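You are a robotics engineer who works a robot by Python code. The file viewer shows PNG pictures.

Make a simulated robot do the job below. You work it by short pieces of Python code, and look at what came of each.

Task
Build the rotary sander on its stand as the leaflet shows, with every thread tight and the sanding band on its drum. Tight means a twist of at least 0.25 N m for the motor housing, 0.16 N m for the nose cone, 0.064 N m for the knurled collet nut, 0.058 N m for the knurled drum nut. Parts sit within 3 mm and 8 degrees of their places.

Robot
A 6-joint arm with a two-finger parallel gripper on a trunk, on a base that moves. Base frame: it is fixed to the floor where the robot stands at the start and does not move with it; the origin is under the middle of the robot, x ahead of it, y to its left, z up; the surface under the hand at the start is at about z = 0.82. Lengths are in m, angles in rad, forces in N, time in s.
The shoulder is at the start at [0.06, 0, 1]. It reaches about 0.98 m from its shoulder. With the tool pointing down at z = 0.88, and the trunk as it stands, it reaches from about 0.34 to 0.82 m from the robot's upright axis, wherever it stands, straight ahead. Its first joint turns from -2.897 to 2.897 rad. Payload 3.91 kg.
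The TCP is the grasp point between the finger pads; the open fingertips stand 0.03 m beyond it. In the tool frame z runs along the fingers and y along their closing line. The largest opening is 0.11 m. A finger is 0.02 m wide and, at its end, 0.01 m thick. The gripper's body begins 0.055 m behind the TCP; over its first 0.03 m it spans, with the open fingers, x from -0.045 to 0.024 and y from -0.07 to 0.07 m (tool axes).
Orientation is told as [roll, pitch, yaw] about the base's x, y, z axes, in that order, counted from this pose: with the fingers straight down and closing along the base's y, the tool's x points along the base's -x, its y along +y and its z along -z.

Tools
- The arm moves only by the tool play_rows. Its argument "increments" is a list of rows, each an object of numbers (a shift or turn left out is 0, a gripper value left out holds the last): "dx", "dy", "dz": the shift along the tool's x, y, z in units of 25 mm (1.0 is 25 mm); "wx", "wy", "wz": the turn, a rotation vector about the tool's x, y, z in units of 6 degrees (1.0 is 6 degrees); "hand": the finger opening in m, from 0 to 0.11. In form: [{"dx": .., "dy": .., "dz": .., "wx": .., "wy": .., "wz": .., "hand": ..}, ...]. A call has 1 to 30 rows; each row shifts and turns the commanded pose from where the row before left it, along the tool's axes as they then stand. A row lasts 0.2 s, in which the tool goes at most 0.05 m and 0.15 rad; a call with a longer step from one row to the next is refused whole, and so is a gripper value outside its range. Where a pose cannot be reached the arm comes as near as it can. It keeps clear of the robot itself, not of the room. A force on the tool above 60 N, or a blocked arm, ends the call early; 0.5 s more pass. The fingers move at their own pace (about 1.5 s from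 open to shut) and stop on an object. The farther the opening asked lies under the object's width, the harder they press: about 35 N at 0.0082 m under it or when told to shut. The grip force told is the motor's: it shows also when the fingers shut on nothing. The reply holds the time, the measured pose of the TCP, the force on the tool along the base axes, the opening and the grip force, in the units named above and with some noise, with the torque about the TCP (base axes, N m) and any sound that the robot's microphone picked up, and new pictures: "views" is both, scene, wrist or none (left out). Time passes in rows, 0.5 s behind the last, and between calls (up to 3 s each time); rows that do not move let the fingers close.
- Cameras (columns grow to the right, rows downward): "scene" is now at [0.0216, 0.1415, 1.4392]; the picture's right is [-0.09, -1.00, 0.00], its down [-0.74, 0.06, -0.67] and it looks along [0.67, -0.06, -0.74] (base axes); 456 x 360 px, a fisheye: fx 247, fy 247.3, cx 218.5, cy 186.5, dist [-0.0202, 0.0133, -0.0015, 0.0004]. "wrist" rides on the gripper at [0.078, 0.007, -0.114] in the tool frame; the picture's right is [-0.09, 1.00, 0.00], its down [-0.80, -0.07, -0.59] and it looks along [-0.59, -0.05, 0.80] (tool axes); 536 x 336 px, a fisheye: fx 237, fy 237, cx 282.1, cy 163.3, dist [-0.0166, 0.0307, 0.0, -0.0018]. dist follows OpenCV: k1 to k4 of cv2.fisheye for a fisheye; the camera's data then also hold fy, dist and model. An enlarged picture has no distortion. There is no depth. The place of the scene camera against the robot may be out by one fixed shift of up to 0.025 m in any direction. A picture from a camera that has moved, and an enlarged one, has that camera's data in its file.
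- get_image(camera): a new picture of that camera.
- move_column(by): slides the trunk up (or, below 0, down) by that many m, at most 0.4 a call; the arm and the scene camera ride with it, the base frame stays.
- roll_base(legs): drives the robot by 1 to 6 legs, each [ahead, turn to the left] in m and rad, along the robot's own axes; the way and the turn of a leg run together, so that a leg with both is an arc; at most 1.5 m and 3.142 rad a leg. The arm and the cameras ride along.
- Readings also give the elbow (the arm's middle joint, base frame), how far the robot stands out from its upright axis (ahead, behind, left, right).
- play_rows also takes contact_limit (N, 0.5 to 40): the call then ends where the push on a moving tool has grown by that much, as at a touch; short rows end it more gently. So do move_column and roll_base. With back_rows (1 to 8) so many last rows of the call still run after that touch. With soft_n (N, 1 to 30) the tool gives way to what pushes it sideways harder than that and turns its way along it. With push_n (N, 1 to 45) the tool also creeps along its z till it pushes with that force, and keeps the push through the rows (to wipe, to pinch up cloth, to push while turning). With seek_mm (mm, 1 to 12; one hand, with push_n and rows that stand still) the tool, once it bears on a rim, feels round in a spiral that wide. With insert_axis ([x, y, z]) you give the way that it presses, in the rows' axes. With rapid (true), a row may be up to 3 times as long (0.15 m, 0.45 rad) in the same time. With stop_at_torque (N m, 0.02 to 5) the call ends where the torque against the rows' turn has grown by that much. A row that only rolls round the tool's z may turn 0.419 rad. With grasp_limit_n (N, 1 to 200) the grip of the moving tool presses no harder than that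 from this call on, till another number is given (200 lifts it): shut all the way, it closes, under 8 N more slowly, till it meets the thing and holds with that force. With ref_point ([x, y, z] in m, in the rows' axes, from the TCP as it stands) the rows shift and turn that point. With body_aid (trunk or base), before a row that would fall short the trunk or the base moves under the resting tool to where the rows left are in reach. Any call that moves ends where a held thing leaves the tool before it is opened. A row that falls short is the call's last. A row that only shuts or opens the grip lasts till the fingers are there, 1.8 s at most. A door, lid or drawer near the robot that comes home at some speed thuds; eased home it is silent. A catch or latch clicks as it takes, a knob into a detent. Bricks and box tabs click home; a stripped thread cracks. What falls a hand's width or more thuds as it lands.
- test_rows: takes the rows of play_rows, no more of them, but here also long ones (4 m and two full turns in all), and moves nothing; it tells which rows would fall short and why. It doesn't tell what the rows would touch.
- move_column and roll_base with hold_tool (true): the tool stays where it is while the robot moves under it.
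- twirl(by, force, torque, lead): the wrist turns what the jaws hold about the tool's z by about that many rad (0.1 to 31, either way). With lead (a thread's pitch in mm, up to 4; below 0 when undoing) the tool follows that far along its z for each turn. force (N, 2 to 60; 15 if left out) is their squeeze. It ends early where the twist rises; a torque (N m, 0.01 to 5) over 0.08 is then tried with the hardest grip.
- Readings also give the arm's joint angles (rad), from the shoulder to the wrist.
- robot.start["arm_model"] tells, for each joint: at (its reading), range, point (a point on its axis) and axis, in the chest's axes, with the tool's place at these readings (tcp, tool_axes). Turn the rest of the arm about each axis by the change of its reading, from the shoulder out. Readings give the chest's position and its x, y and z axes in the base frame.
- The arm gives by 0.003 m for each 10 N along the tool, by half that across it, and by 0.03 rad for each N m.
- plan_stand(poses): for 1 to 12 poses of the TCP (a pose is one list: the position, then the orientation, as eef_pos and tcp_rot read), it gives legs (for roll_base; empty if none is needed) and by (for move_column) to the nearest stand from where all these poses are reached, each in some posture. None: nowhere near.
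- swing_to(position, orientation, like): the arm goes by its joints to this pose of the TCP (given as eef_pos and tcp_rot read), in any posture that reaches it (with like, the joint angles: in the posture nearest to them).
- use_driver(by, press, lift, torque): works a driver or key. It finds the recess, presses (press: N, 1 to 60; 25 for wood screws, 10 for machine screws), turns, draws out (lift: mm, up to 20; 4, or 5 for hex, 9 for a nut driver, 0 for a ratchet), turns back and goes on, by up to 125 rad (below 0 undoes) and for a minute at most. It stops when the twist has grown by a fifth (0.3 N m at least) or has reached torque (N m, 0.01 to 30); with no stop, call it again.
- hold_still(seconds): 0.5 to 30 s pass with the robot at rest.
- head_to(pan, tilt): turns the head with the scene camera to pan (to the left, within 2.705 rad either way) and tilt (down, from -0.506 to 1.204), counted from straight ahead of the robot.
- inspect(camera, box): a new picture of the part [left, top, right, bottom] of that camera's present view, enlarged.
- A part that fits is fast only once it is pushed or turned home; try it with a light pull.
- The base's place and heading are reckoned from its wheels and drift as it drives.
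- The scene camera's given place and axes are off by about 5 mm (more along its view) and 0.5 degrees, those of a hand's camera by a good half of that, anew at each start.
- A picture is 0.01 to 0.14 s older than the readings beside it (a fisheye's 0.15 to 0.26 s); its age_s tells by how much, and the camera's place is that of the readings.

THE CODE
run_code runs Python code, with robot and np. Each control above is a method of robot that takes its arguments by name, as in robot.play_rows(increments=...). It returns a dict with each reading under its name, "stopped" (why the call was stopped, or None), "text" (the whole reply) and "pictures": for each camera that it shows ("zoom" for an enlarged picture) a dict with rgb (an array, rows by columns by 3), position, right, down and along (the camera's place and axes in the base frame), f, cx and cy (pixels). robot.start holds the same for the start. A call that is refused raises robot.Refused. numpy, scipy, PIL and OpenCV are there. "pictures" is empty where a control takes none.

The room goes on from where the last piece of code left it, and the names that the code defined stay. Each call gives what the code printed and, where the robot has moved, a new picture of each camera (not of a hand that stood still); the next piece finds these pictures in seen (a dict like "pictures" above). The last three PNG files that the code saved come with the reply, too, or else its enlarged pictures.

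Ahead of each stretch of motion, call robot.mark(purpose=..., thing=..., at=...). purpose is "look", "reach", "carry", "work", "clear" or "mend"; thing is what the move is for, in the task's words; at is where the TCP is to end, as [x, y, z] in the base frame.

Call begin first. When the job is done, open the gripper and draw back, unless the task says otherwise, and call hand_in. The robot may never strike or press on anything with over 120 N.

Request:
begin()

```text
The code runs in /workdir/runs/start0.
time: 0.0
eef_pos: [0.3308, 0.3009, 1.126]
tcp_rot: [-0.001, 0.0, -0.001]
wrist_force: [-0.3, -0.3, -0.6]
ft_torque: [-0.03, 0.0, -0.03]
finger_gap: 0.1101
grip_force: 0.1
joint angles: [-0.838, 0.003, 0.0, 1.857, 0.0, 1.281, 0.838]
elbow: [0.0862, 0.0279, 1.3994]
trunk travel left (down, up): [-0.425, 0.185]
robot x, y, heading: [0.0009, -0.0015, -0.004]
stands out: [0.386, 0.26, 0.37, 0.263]
chest position: [-0.0001, 0.0004, 1.0]
chest axes: [[1.0, 0.0, 0.0], [0.0, 1.0, -0.0001], [0.0, 0.0001, 1.0]]
head pan, tilt: [-0.087, 0.831]
at 0 s; pictures: scene, wrist
```

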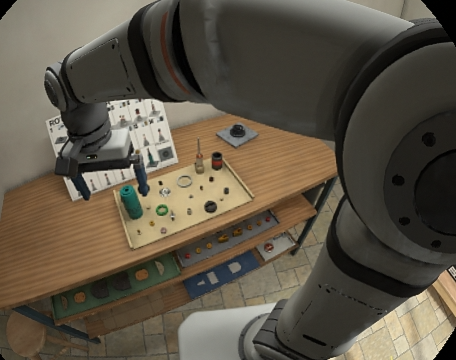

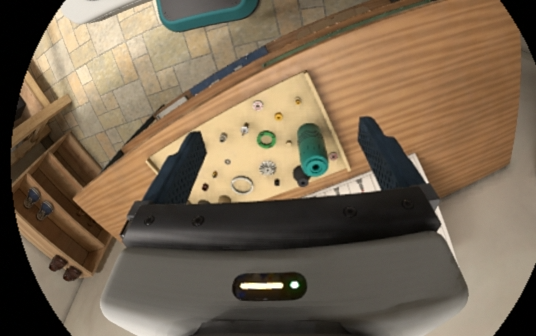

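```python
import json
from PIL import Image
print({k:v for k,v in robot.start.items() if k not in ('pictures','text')})
print(robot.start['text'])
for k,p in robot.start['pictures'].items():
    print(k,{a:b for a,b in p.items() if a!='rgb'})
def save(p,name,s=1):
    im=Image.fromarray(p['rgb'])
    if s!=1: im=im.resize((int(im.width*s),int(im.height*s)),Image.LANCZOS)
    im.save(name)
r=robot.inspect(camera='scene',box=[40,90,190,210]); save(r['pictures']['zoom'],'a.png')
print(r['text'])
print({a:b for a,b in r['pictures']['zoom'].items() if a!='rgb'}, r['pictures']['zoom']['rgb'].shape)
r=robot.inspect(camera='scene',box=[110,140,260,260]); save(r['pictures']['zoom'],'b.png')
r=robot.inspect(camera='scene',box=[200,100,275,160]); save(r['pictures']['zoom'],'c.png')
```

```text
{'stopped': None, 'time': 0.0, 'eef_pos': [0.3308, 0.3009, 1.126], 'tcp_rot': [-0.001, 0.0, -0.001], 'wrist_force': [-0.3, -0.3, -0.6], 'ft_torque': [-0.03, 0.0, -0.03], 'finger_gap': 0.1101, 'grip_force': 0.1, 'joint angles': [-0.838, 0.003, 0.0, 1.857, 0.0, 1.281, 0.838], 'elbow': [0.0862, 0.0279, 1.3994], 'trunk travel left (down, up)': [-0.425, 0.185], 'robot x, y, heading': [0.0009, -0.0015, -0.004], 'stands out': [0.386, 0.26, 0.37, 0.263], 'chest position': [-0.0001, 0.0004, 1.0], 'chest axes': [[1.0, 0.0, 0.0], [0.0, 1.0, -0.0001], [0.0, 0.0001, 1.0]], 'head pan, tilt': [-0.087, 0.831], 'arm_model': {'at': [-0.83758, 0.00279, 0.0, 1.85703, 0.0, 1.28177, 0.83758], 'range': [[-2.86234, 2.86234], [-1.46608, 2.05949], [0.0, 0.0], [0.03491, 2.56563], [-2.86234, 2.86234], [-2.00713, 2.00713], [-3.00197, 3.00197]], 'point': [[0.06, 0.0, -0.1598], [0.06, -0.0001, 0.0002], [0.0602, 0.0002, 0.1202], [0.086, 0.0288, 0.4001], [0.1692, 0.1212, 0.4026], [0.3306, 0.3004, 0.3309], [0.3306, 0.3004, 0.2609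]], 'axis': [[0.0, 0.0001, -1.0], [-0.743, 0.6693, 0.0], [0.0, 0.0, 0.0], [-0.743, 0.6693, 0.0], [0.6415, 0.7122, -0.2849], [-0.743, 0.6692, -0.0001], [0.0001, 0.0, -1.0]], 'slides': [False, False, False, False, False, False, False], 'tcp': [0.3306, 0.3004, 0.1259], 'tool_axes': [[-1.0, -0.0001, -0.0001], [-0.0001, 1.0, 0.0], [0.0001, 0.0, -1.0]]}}
time: 0.0
eef_pos: [0.3308, 0.3009, 1.126]
tcp_rot: [-0.001, 0.0, -0.001]
wrist_force: [-0.3, -0.3, -0.6]
ft_torque: [-0.03, 0.0, -0.03]
finger_gap: 0.1101
grip_force: 0.1
joint angles: [-0.838, 0.003, 0.0, 1.857, 0.0, 1.281, 0.838]
elbow: [0.0862, 0.0279, 1.3994]
trunk travel left (down, up): [-0.425, 0.185]
robot x, y, heading: [0.0009, -0.0015, -0.004]
stands out: [0.386, 0.26, 0.37, 0.263]
chest position: [-0.0001, 0.0004, 1.0]
chest axes: [[1.0, 0.0, 0.0], [0.0, 1.0, -0.0001], [0.0, 0.0001, 1.0]]
head pan, tilt: [-0.087, 0.831]
scene {'position': array([0.0216, 0.1415, 1.4392]), 'right': array([-8.800e-02, -9.961e-01,  1.000e-04]), 'down': array([-0.7351,  0.0649, -0.6748]), 'along': array([ 0.6722, -0.0594, -0.738 ]), 'f': 247.0, 'cx': 218.5, 'cy': 186.5, 'fy': 247.3, 'dist': array([-0.0202,  0.0133, -0.0015,  0.0004]), 'model': 'fisheye', 'age_s': 0.195}
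wrist {'position': array([0.2535, 0.3081, 1.2389]), 'right': array([8.710e-02, 9.962e-01, 4.000e-04]), 'down': array([ 0.8014, -0.0703,  0.5941]), 'along': array([ 0.5919, -0.0513, -0.8044]), 'f': 237.0, 'cx': 282.1, 'cy': 163.3, 'fy': 237.0, 'dist': array([-0.0166,  0.0307,  0.    , -0.0018]), 'model': 'fisheye', 'age_s': 0.246}
2.19 times; it has an f, cx and cy of its own
{'position': array([0.0216, 0.1415, 1.4392]), 'right': array([-8.800e-02, -9.961e-01,  1.000e-04]), 'down': array([-0.7351,  0.0649, -0.6748]), 'along': array([ 0.6722, -0.0594, -0.738 ]), 'f': 541.7, 'cx': 518.8, 'cy': 336.0, 'age_s': 0.195} (456, 456, 3)
at 0 s; pictures: a.png, b.png, c.png
```

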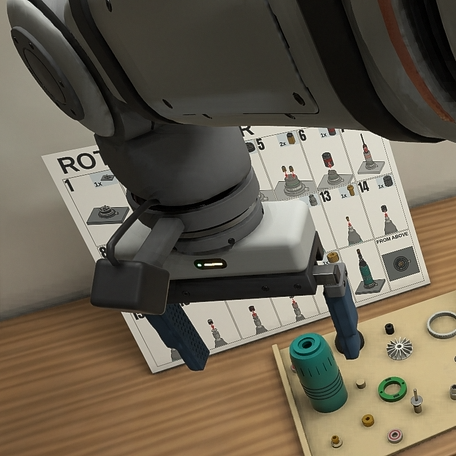

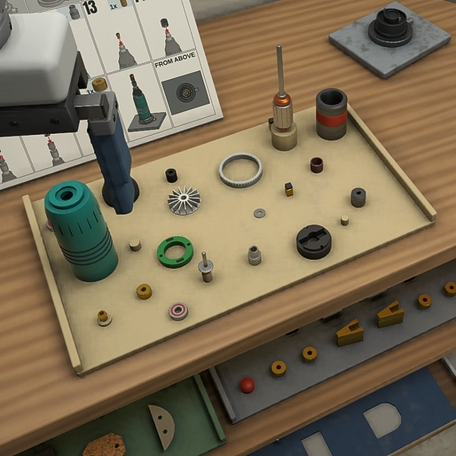

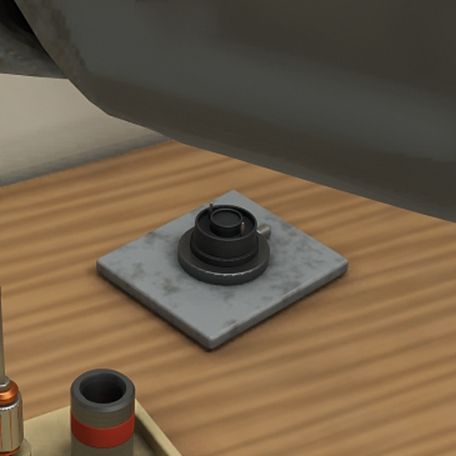

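```python
def zoom(cam,box,name=None,s=2):
    r=robot.inspect(camera=cam,box=[int(b) for b in box]); p=r['pictures']['zoom']
    if name: save(p,name,s)
    return p
Z0={}
Z0['a']=zoom('scene',[115,175,190,250],'a.png')
Z0['b']=zoom('scene',[165,145,240,220],'b.png')
Z0['c']=zoom('scene',[105,95,180,170],'c.png')
for k,p in Z0.items(): print({a:b for a,b in p.items() if a!='rgb'})
```

```text
{'position': array([0.0216, 0.1415, 1.4392]), 'right': array([-8.800e-02, -9.961e-01,  1.000e-04]), 'down': array([-0.7351,  0.0649, -0.6748]), 'along': array([ 0.6722, -0.0594, -0.738 ]), 'f': 1331.9, 'cx': 610.6, 'cy': 74.0, 'age_s': 0.195}
{'position': array([0.0216, 0.1415, 1.4392]), 'right': array([-8.800e-02, -9.961e-01,  1.000e-04]), 'down': array([-0.7351,  0.0649, -0.6748]), 'along': array([ 0.6722, -0.0594, -0.738 ]), 'f': 1466.0, 'cx': 326.2, 'cy': 252.7, 'age_s': 0.195}
{'position': array([0.0216, 0.1415, 1.4392]), 'right': array([-8.800e-02, -9.961e-01,  1.000e-04]), 'down': array([-0.7351,  0.0649, -0.6748]), 'along': array([ 0.6722, -0.0594, -0.738 ]), 'f': 1241.4, 'cx': 651.5, 'cy': 532.2, 'age_s': 0.195}
at 0 s; pictures: a.png, b.png, c.png
```

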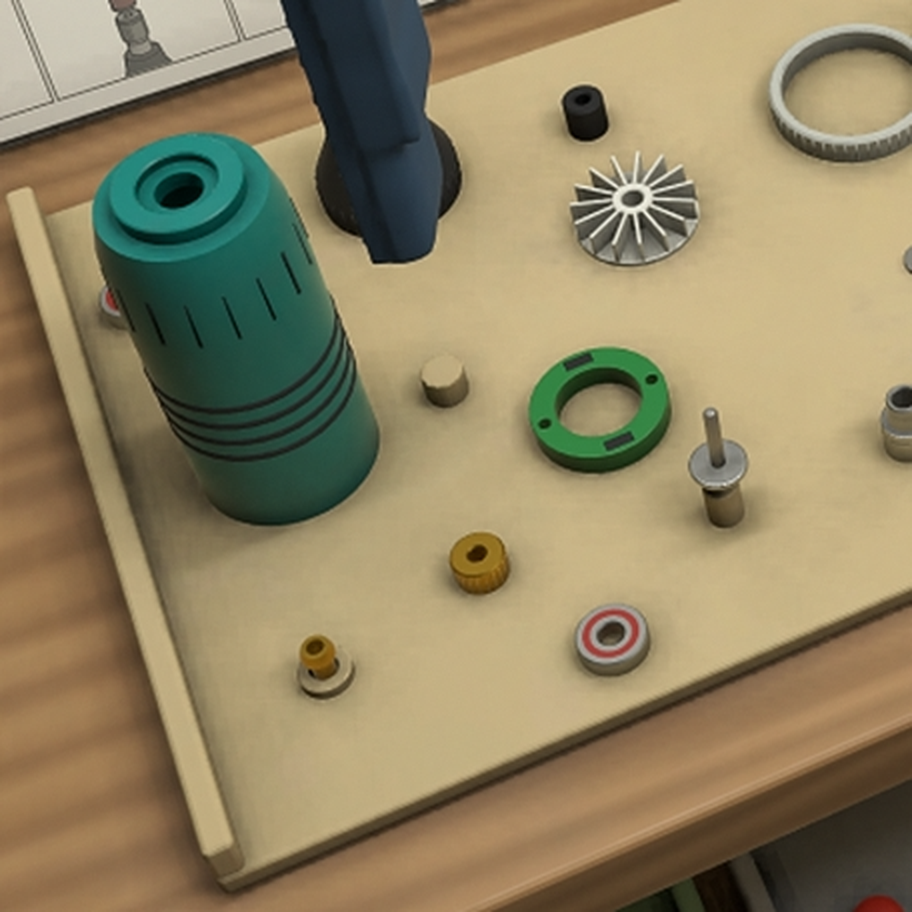

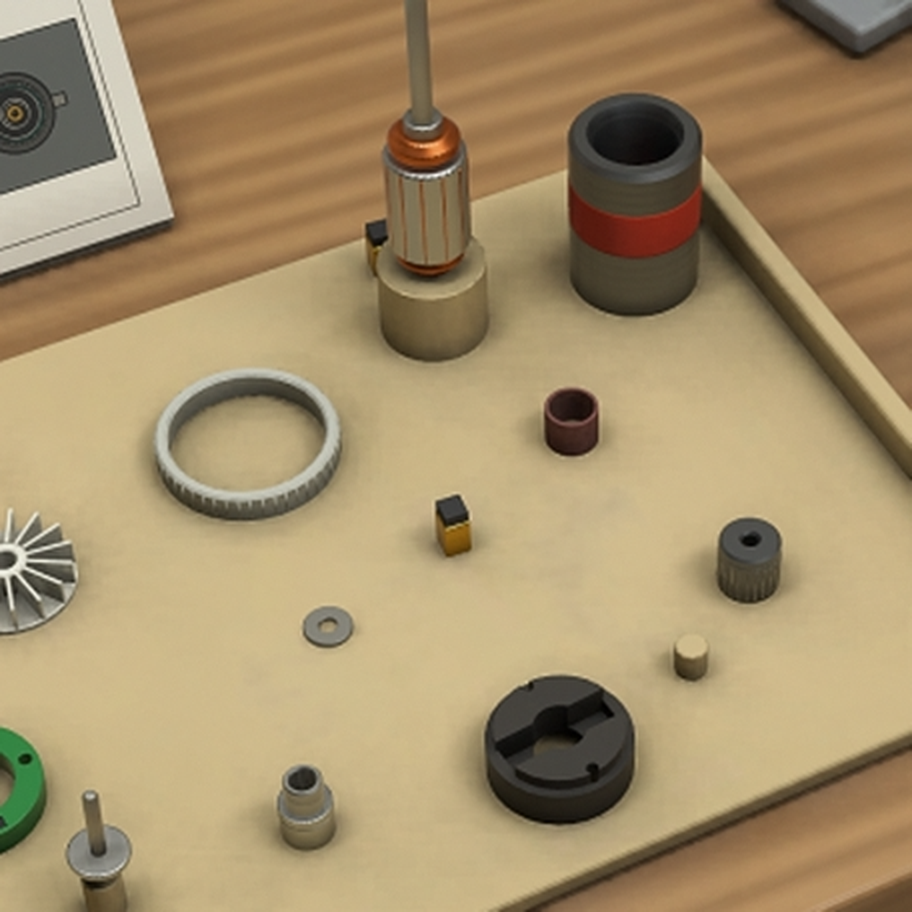

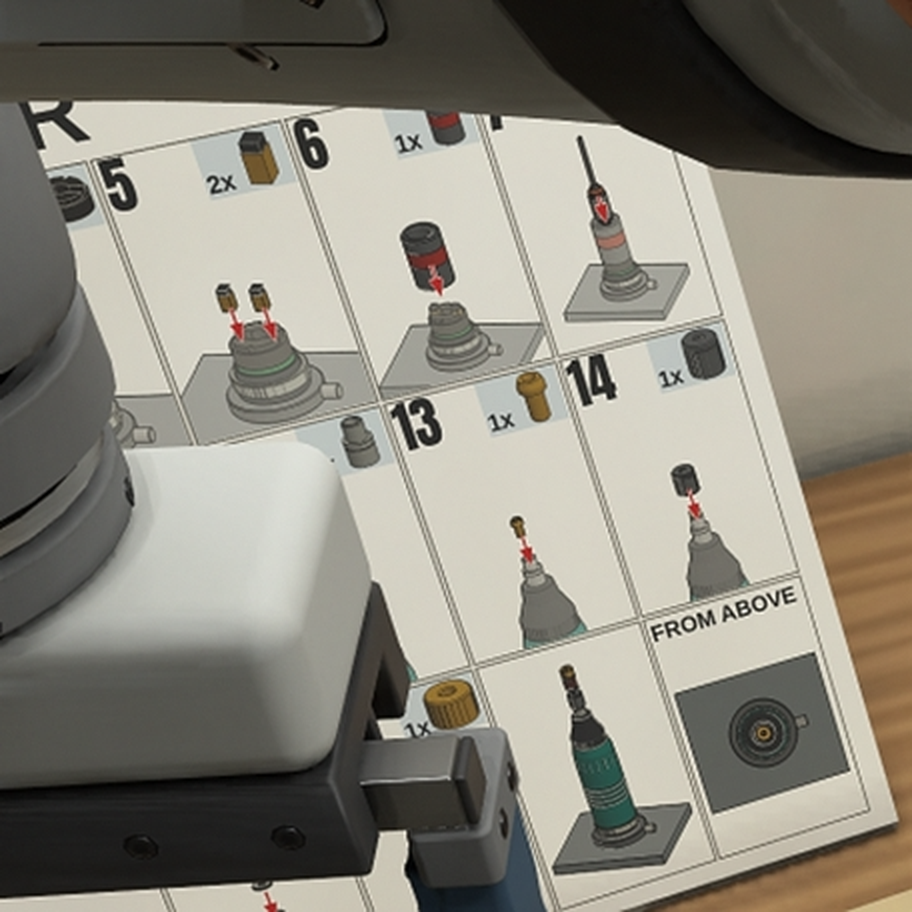

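```python
import cv2
from scipy.spatial.transform import Rotation as Rot
np.set_printoptions(precision=4,suppress=True,linewidth=160)
def camR(p): 
    M=np.array([p['right'],p['down'],p['along']],float).T
    u,s,vt=np.linalg.svd(M); return u@vt
def ray(p,u,v):
    x=(u-p['cx'])/p['f']; y=(v-p['cy'])/p.get('fy',p['f'])
    if p.get('model')=='fisheye':
        k=p['dist']; td=np.hypot(x,y); t=td
        for _ in range(20):
            t2=t*t; f=t*(1+k[0]*t2+k[1]*t2**2+k[2]*t2**3+k[3]*t2**4)-td
            df=1+3*k[0]*t2+5*k[1]*t2**2+7*k[2]*t2**3+9*k[3]*t2**4; t-=f/df
        d=np.array([np.sin(t)*x/max(td,1e-9),np.sin(t)*y/max(td,1e-9),np.cos(t)])
    else:
        d=np.array([x,y,1.]); d/=np.linalg.norm(d)
    return camR(p)@d
def hit(p,u,v,z):
    d=ray(p,u,v); o=np.array(p['position']); return o+d*(z-o[2])/d[2]
def proj(p,X):
    X=np.atleast_2d(X); c=(X-np.array(p['position']))@camR(p)
    if p.get('model')=='fisheye':
        r=np.hypot(c[:,0],c[:,1]); t=np.arctan2(r,c[:,2]); k=p['dist']; t2=t*t
        td=t*(1+k[0]*t2+k[1]*t2**2+k[2]*t2**3+k[3]*t2**4); x=c[:,0]/np.maximum(r,1e-9)*td; y=c[:,1]/np.maximum(r,1e-9)*td
    else: x=c[:,0]/c[:,2]; y=c[:,1]/c[:,2]
    o=np.stack([x*p['f']+p['cx'],y*p.get('fy',p['f'])+p['cy']],1)
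    return o[0] if len(o)==1 else o
S0=robot.start['pictures']['scene']; W0=robot.start['pictures']['wrist']
for n,(u,v) in dict(trayFL=(132,249),trayFR=(256,201),trayBR=(224,160),trayBL=(115,193),stand=(237,135),leafL=(72,201),leafR=(179,165),tabfront1=(0,309),tabfront2=(337,175)).items():
    print(n,hit(S0,u,v,0.82))
for n,(u,v) in dict(trayFL=(308,71),trayFR=(146,162),green=(266,139),fan=(268,168),ring=(242,185)).items():
    print(n,hit(W0,u,v,0.825))
for n,(u,v) in dict(green=(599,400),fan=(634,215),trayFL=(225,890),ring=(855,85)).items():
    print(n,hit(Z0['a'],u/2,v/2,0.825))
p=zoom('wrist',[200,60,360,220],'a.png')
p=zoom('wrist',[145,130,255,240],'b.png')
```

```text
trayFL [0.362  0.3647 0.82  ]
trayFR [ 0.5113 -0.0243  0.82  ]
trayBR [0.7189 0.059  0.82  ]
trayBL [0.5868 0.4587 0.82  ]
stand [ 0.8763 -0.0137  0.82  ]
leafL [0.5611 0.6333 0.82  ]
leafR [0.7069 0.2291 0.82  ]
tabfront1 [0.1237 0.8268 0.82  ]
tabfront2 [ 0.6053 -0.3722  0.82  ]
trayFL [0.3603 0.3448 0.825 ]
trayFR [ 0.5251 -0.0489  0.825 ]
green [0.4941 0.2545 0.825 ]
fan [0.5682 0.2496 0.825 ]
ring [0.6132 0.1818 0.825 ]
green [0.499  0.2789 0.825 ]
fan [0.5692 0.2731 0.825 ]
trayFL [0.3535 0.3612 0.825 ]
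ring [0.6185 0.2061 0.825 ]
at 0 s; pictures: a.png, b.png
```

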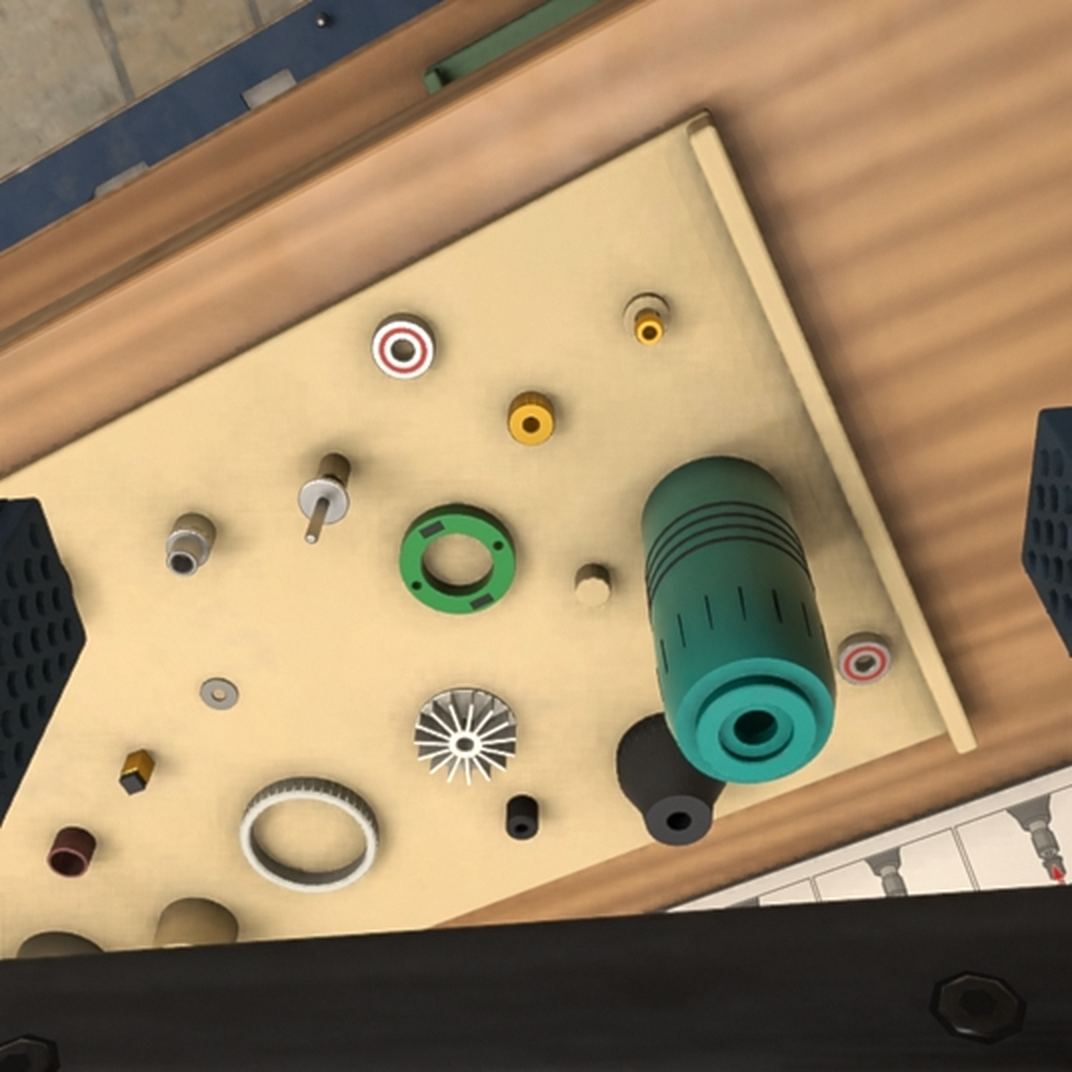

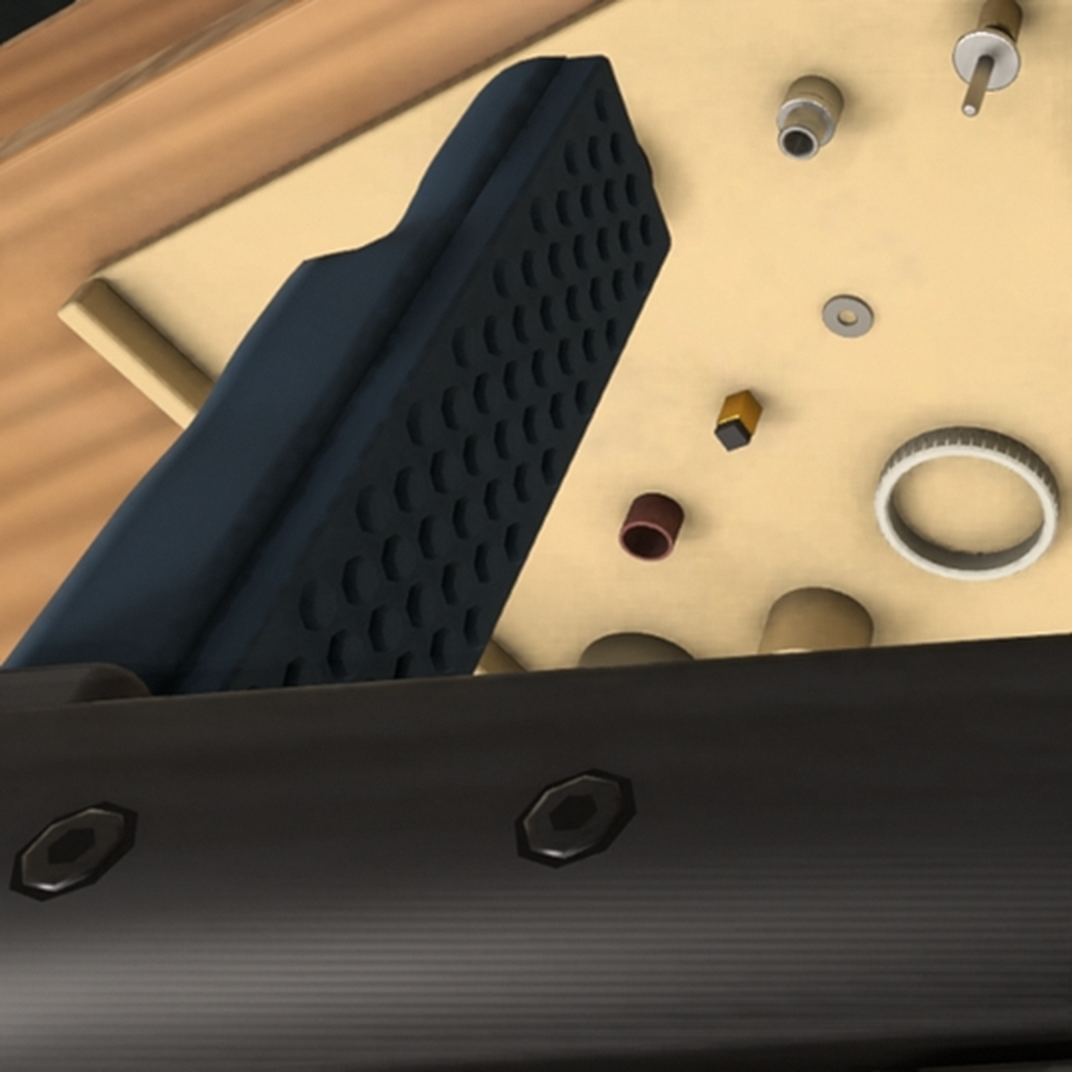

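```python
save(S0,'a.png',2.4); save(W0,'b.png',2)
poses=[[0.872,-0.037,0.87,0,0,0.3],[0.872,-0.037,1.15,0,0,0.3],[0.40,0.30,0.855,0,0,0.38],[0.58,0.41,0.855,0,0,0.38],[0.55,0.0,0.855,0,0,0.38]]
r=robot.plan_stand(poses=poses); print(r['text'])
# base outline by two views
for n,(u,v) in dict(a=(181,325),b=(190,312),c=(275,304)).items():
    print(n,[hit(S0,u,v,z) for z in (0.2,0.3,0.4)])
for n,(u,v) in dict(a=(62,12),b=(80,24),c=(150,4),d=(160,25),e=(172,32),f=(250,14)).items():
    print(n,[hit(W0,u,v,z) for z in (0.2,0.3,0.4)])
```

```text
legs: [[0.15, 0.0], [0.0, 0.262]]
by: 0.1
a [array([0.254 , 0.3048, 0.2   ]), array([0.2353, 0.2917, 0.3   ]), array([0.2165, 0.2785, 0.4   ])]
b [array([0.3214, 0.2572, 0.2   ]), array([0.2972, 0.2479, 0.3   ]), array([0.273 , 0.2385, 0.4   ])]
c [array([ 0.3183, -0.1737,  0.2   ]), array([ 0.2943, -0.1482,  0.3   ]), array([ 0.2704, -0.1228,  0.4   ])]
a [array([-0.0639, -0.8205,  0.2   ]), array([-0.0334, -0.7119,  0.3   ]), array([-0.0028, -0.6033,  0.4   ])]
b [array([ 0.0481, -0.708 ,  0.2   ]), array([ 0.0679, -0.6102,  0.3   ]), array([ 0.0877, -0.5124,  0.4   ])]
c [array([ 0.096 , -0.2631,  0.2   ]), array([ 0.1111, -0.2081,  0.3   ]), array([ 0.1263, -0.1531,  0.4   ])]
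d [array([ 0.2064, -0.234 ,  0.2   ]), array([ 0.2109, -0.1818,  0.3   ]), array([ 0.2154, -0.1296,  0.4   ])]
e [array([ 0.2538, -0.1818,  0.2   ]), array([ 0.2538, -0.1346,  0.3   ]), array([ 0.2537, -0.0875,  0.4   ])]
f [array([0.2436, 0.1765, 0.2   ]), array([0.2446, 0.1892, 0.3   ]), array([0.2455, 0.2018, 0.4   ])]
at 0 s; pictures: scene, wrist, a.png, b.png
```

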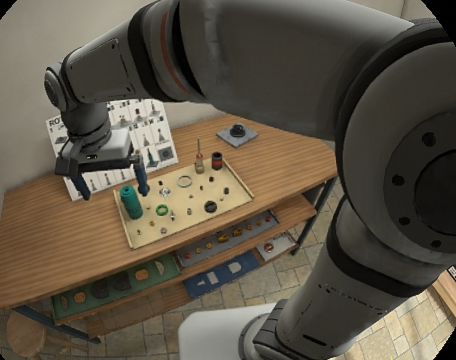

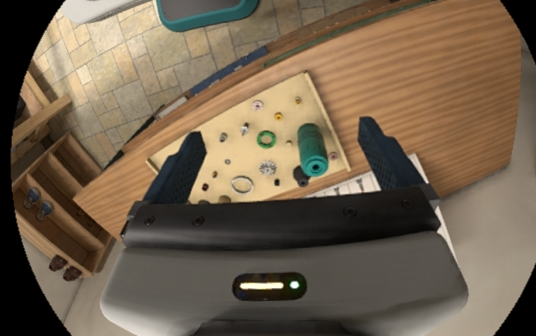

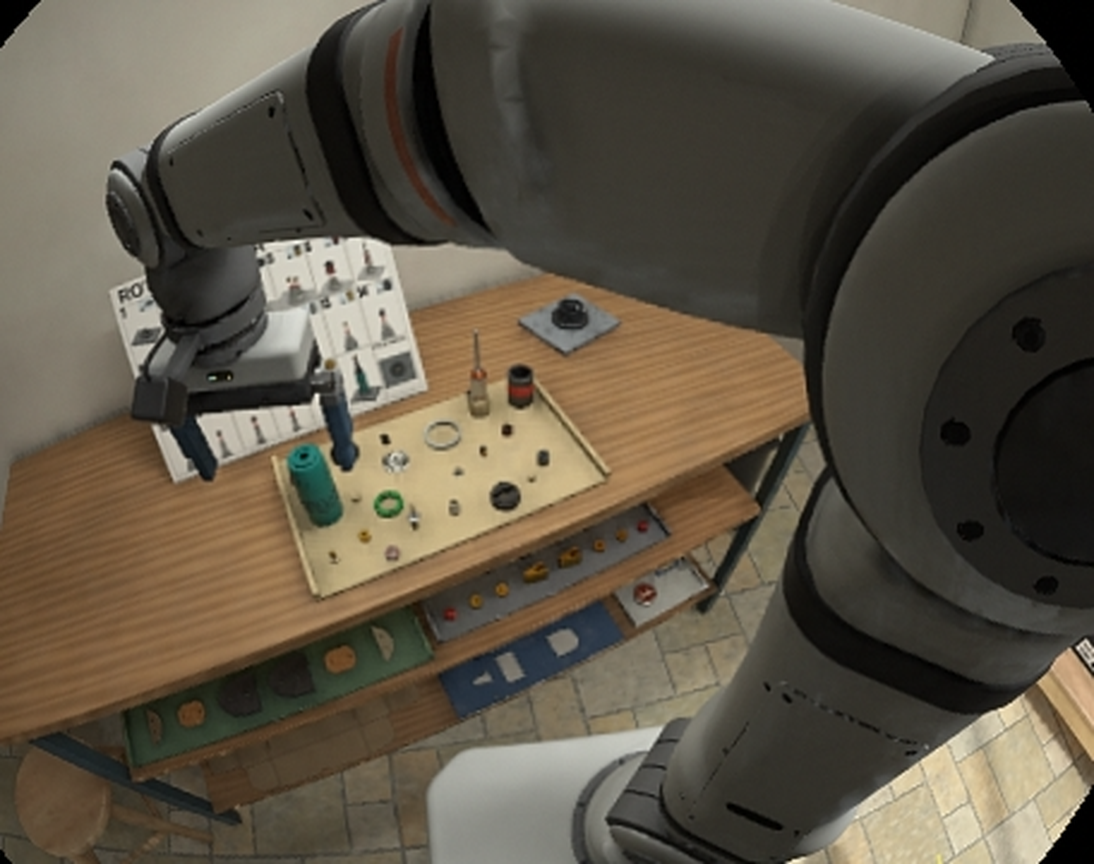

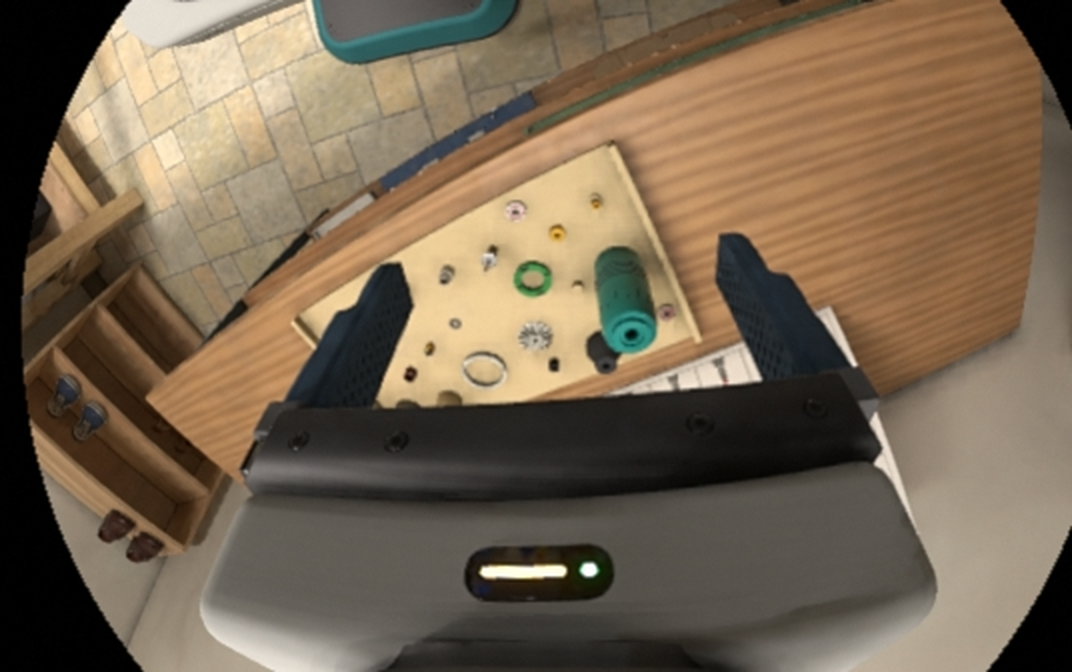

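```python
nv=np.array([0.928,0.372]); tv=np.array([-0.372,0.928])
def nt(P): return np.round([P[:2]@nv,P[:2]@tv,P[2]],3)
S0c=dict(S0); S0c['position']=np.array(S0['position'])+[0,-0.024,0]
print('footR',nt(hit(S0c,703/2.4,610/2.4,0)),'footL',nt(hit(S0c,236/2.4,822/2.4,0)))
print('top edge',nt(hit(S0c,5/2.4,742/2.4,0.82)),nt(hit(S0c,400/2.4,600/2.4,0.82)),nt(hit(S0c,805/2.4,420/2.4,0.82)))
for z in (0.1,0.15,0.2,0.25,0.3,0.4):
    print(z,nt(hit(S0c,216/2.4,808/2.4,z)),nt(hit(S0c,715/2.4,590/2.4,z)))
for z in (0.4,0.45,0.5,0.55,0.6):
    print(z,nt(hit(S0c,135/2.4,778/2.4,z)),nt(hit(S0c,758/2.4,510/2.4,z)))
p=zoom('scene',[0,180,360,360],'a.png',2.2)
p=zoom('wrist',[40,0,330,150],'b.png',2)
```

```text
footR [ 0.473 -0.66   0.   ] footL [0.452 0.694 0.   ]
top edge [0.411 0.689 0.82 ] [0.417 0.087 0.82 ] [ 0.418 -0.586  0.82 ]
0.1 [0.472 0.694 0.1  ] [ 0.476 -0.671  0.1  ]
0.15 [0.457 0.672 0.15 ] [ 0.461 -0.642  0.15 ]
0.2 [0.441 0.65  0.2  ] [ 0.445 -0.613  0.2  ]
0.25 [0.426 0.628 0.25 ] [ 0.43  -0.585  0.25 ]
0.3 [0.411 0.605 0.3  ] [ 0.414 -0.556  0.3  ]
0.4 [0.38  0.561 0.4  ] [ 0.384 -0.498  0.4  ]
0.4 [0.484 0.725 0.4  ] [ 0.497 -0.719  0.4  ]
0.45 [0.464 0.695 0.45 ] [ 0.476 -0.679  0.45 ]
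0.5 [0.443 0.665 0.5  ] [ 0.455 -0.64   0.5  ]
0.55 [0.423 0.635 0.55 ] [ 0.434 -0.6    0.55 ]
0.6 [0.403 0.605 0.6  ] [ 0.413 -0.561  0.6  ]
at 0 s; pictures: a.png, b.png
```

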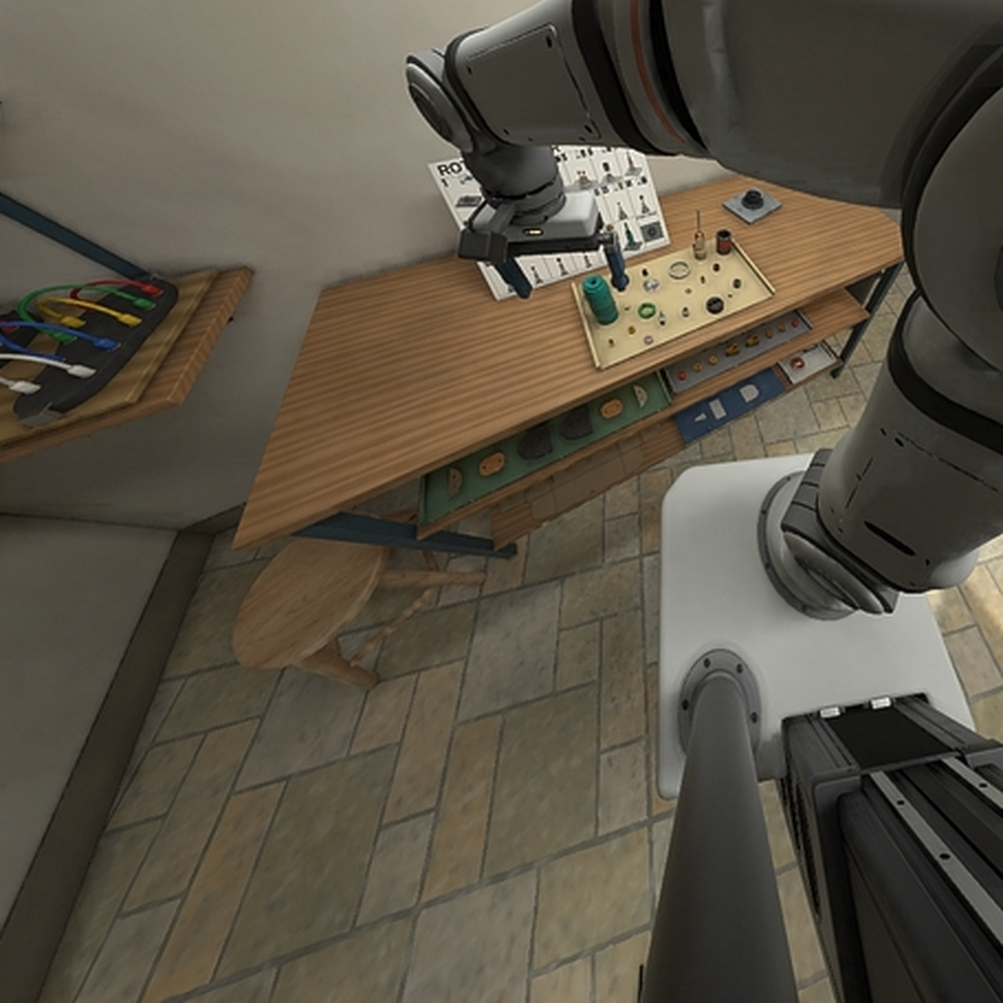

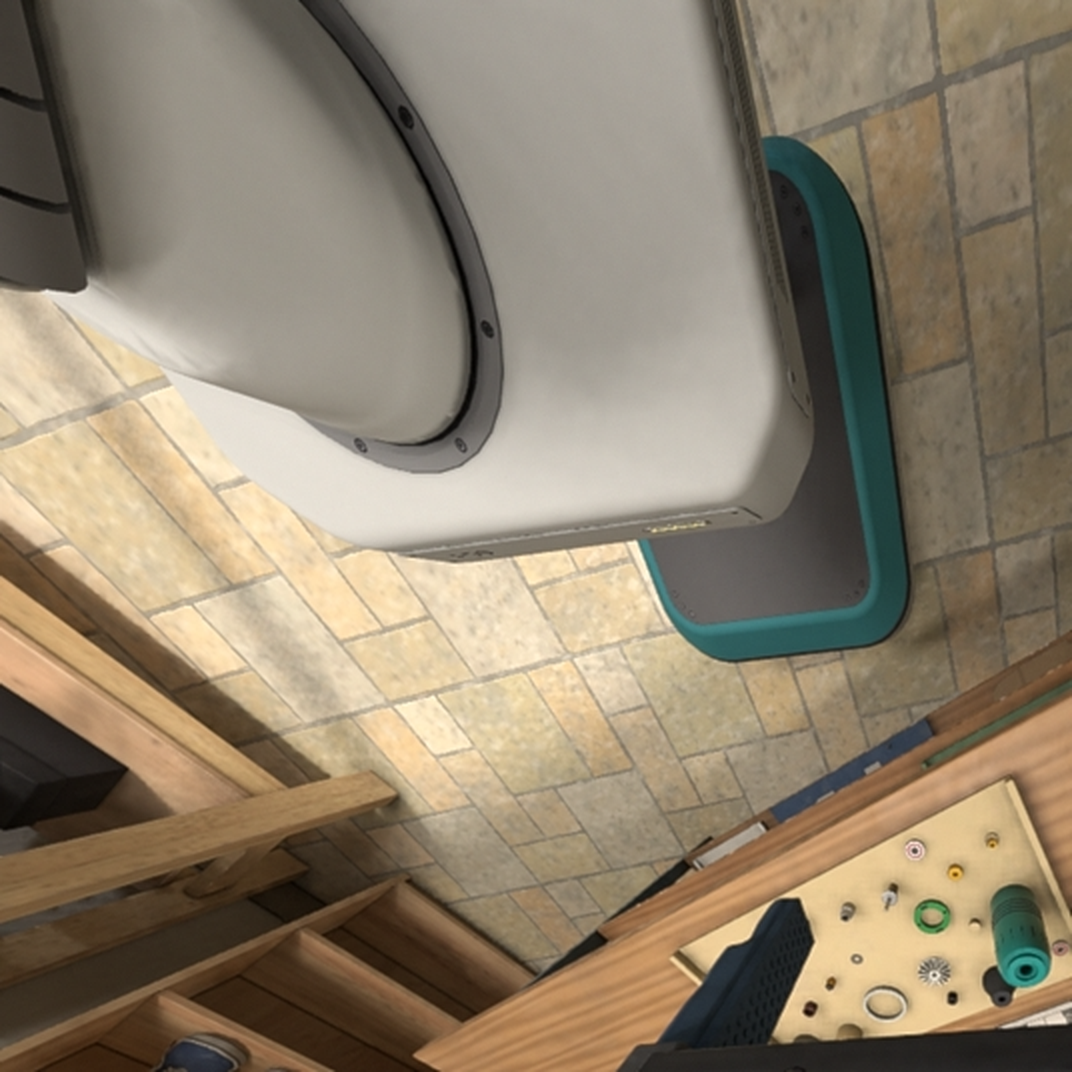

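```python
for z in (0,0.2,0.4,0.6,0.8): print(z,hit(p,395/2,795/2,z),hit(p,280/2,790/2,z),hit(p,400/2,878/2,z))
R0=np.diag([-1.,1,-1])
def rpy2R(rpy): return Rot.from_euler('xyz',rpy).as_matrix()@R0
def R2rpy(R): return Rot.from_matrix(R@R0.T).as_euler('xyz')
def Ryaw(y): return rpy2R([0,0,y])
# check with the wrist camera data
Rt=rpy2R(robot.start['tcp_rot']); print(Rt.T@(np.array(W0['position'])-robot.start['eef_pos']), Rt.T@camR(W0))
r=robot.get_image(camera='wrist'); print(r.keys()); print(r['text'])
for i in range(5):
    r=robot.get_image(camera='wrist'); print(r['pictures']['wrist']['position'],r['pictures']['wrist']['along'],r['pictures']['wrist']['right'])
```

```text
0 [ 0.477  -1.2427  0.    ] [ 0.438  -1.5383  0.    ] [ 0.7059 -1.4316  0.    ]
0.2 [ 0.4409 -0.9923  0.2   ] [ 0.4082 -1.2403  0.2   ] [ 0.6329 -1.1507  0.2   ]
0.4 [ 0.4048 -0.742   0.4   ] [ 0.3784 -0.9422  0.4   ] [ 0.5599 -0.8699  0.4   ]
0.6 [ 0.3687 -0.4916  0.6   ] [ 0.3486 -0.6441  0.6   ] [ 0.4868 -0.589   0.6   ]
0.8 [ 0.3327 -0.2413  0.8   ] [ 0.3189 -0.346   0.8   ] [ 0.4138 -0.3082  0.8   ]
[ 0.0773  0.007  -0.1129] [[-0.0861 -0.8014 -0.5919]
 [ 0.9963 -0.0701 -0.05  ]
 [-0.0014 -0.594   0.8045]]
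dict_keys(['stopped', 'text', 'taken', 'pictures'])
taken
[0.2535 0.3081 1.2389] [ 0.5919 -0.0513 -0.8044] [0.0871 0.9962 0.0004]
[0.2535 0.3081 1.2389] [ 0.5919 -0.0513 -0.8044] [0.0871 0.9962 0.0004]
[0.2535 0.3081 1.2389] [ 0.5919 -0.0513 -0.8044] [0.0871 0.9962 0.0004]
[0.2535 0.3081 1.2389] [ 0.5919 -0.0513 -0.8044] [0.0871 0.9962 0.0004]
[0.2535 0.3081 1.2389] [ 0.5919 -0.0513 -0.8044] [0.0871 0.9962 0.0004]
at 0 s; pictures: none, as the robot has not moved
```

```python
for z in (0,0.2,0.4,0.6,0.7,0.8): print(z,proj(S0c,hit(p,395/2,795/2,z)))
q=zoom('scene',[300,170,456,360],'a.png',2)
q=zoom('wrist',[10,50,150,200],'b.png',1.6)
```

```text
0 [394.2488 259.8692]
0.2 [386.2695 258.181 ]
0.4 [374.716  255.6902]
0.6 [356.5997 251.6758]
0.7 [343.1423 248.6088]
0.8 [324.6503 244.278 ]
at 0 s; pictures: a.png, b.png
```

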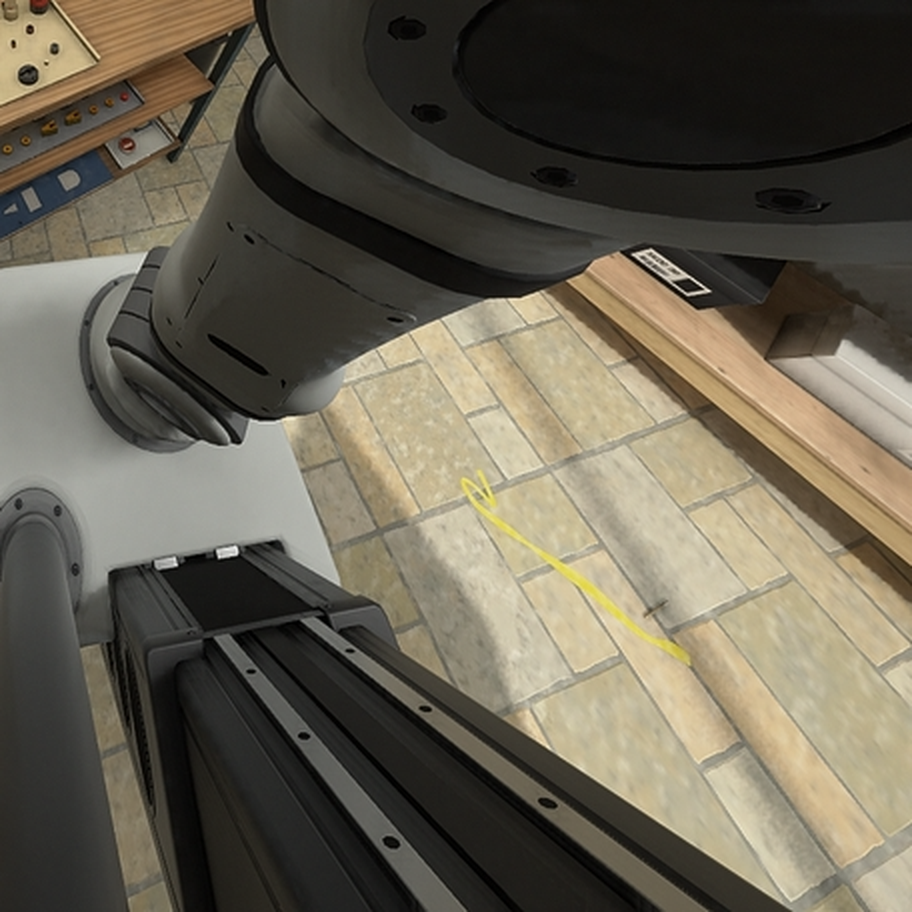

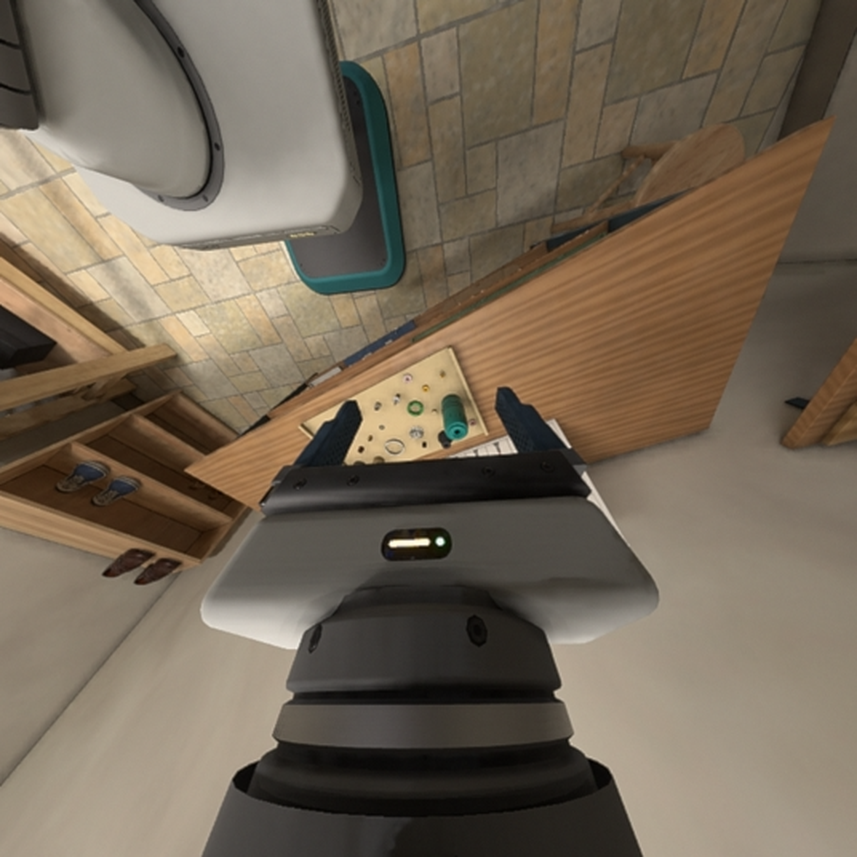

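```python
robot.mark(purpose='reach',thing='the tray of parts and the stand',at=[0.40,0.28,1.126])
r=robot.roll_base(legs=[[0.11,-1.2],[0.11,1.5]])
print(r['text'])
```

```text
time: 7.5
eef_pos: [0.3888, 0.2946, 1.1257]
tcp_rot: [-0.001, 0.001, 0.339]
wrist_force: [-0.2, 0.2, -0.3]
ft_torque: [0.01, 0.01, -0.02]
finger_gap: 0.1101
grip_force: 0.2
joint angles: [-0.838, 0.003, 0.0, 1.855, 0.0, 1.285, 0.838]
elbow: [0.2522, -0.0449, 1.3995]
trunk travel left (down, up): [-0.425, 0.185]
robot x, y, heading: [0.1776, -0.1022, 0.343]
stands out: [0.386, 0.26, 0.371, 0.263]
chest position: [0.1767, -0.0997, 1.0003]
chest axes: [[0.9426, 0.3338, 0.0002], [-0.3338, 0.9426, -0.0002], [-0.0002, 0.0002, 1.0]]
head pan, tilt: [-0.087, 0.831]
at 8 s; pictures: scene, wrist
```

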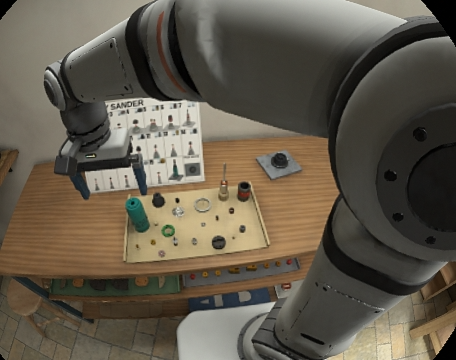

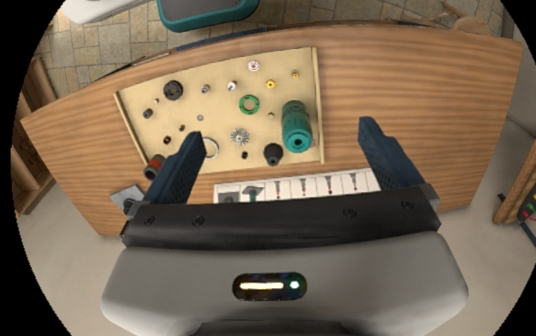

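```python
last=r
DB={}
def keep(name,p,rd=None):
    rd=rd or last
    p=dict(p); p['eef']=np.array(rd['eef_pos']); p['rpy']=np.array(rd['tcp_rot']); p['q']=np.array(rd['joint angles']); p['gap']=rd['finger_gap']; DB[name]=p; return p
W1=seen['wrist']; S1=seen['scene']
print({a:b for a,b in W1.items() if a!='rgb'})
print({a:b for a,b in S1.items() if a!='rgb'})
Rt=rpy2R(last['tcp_rot']); print(Rt.T@(np.array(W1['position'])-last['eef_pos']), Rt.T@camR(W1))
keep('w1a',zoom('wrist',[215,45,335,175],'a.png',2))
keep('w1b',zoom('wrist',[120,65,240,185],'b.png',2))
keep('s1a',zoom('scene',[120,185,200,265]))
keep('s1b',zoom('scene',[185,160,275,255]))
keep('s1c',zoom('scene',[250,135,310,190]))
keep('s1d',zoom('scene',[125,95,205,185],'c.png',2))
```

```text
{'position': array([0.3156, 0.2743, 1.2386]), 'right': array([-0.2489,  0.9685, -0.0029]), 'down': array([0.7789, 0.202 , 0.5938]), 'along': array([ 0.5757,  0.1455, -0.8046]), 'f': 237.0, 'cx': 282.1, 'cy': 163.3, 'fy': 237.0, 'dist': array([-0.0166,  0.0307,  0.    , -0.0018]), 'model': 'fisheye', 'age_s': 0.223}
{'position': array([0.1508, 0.0404, 1.4392]), 'right': array([ 0.2496, -0.9684,  0.0002]), 'down': array([-0.7144, -0.1843, -0.675 ]), 'along': array([ 0.6537,  0.1683, -0.7378]), 'f': 247.0, 'cx': 218.5, 'cy': 186.5, 'fy': 247.3, 'dist': array([-0.0202,  0.0133, -0.0015,  0.0004]), 'model': 'fisheye', 'age_s': 0.172}
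[ 0.0759  0.0051 -0.1128] [[-0.0873 -0.8011 -0.5921]
 [ 0.9962 -0.0691 -0.0534]
 [ 0.0018 -0.5945  0.8041]]
at 8 s; pictures: a.png, b.png, c.png
```

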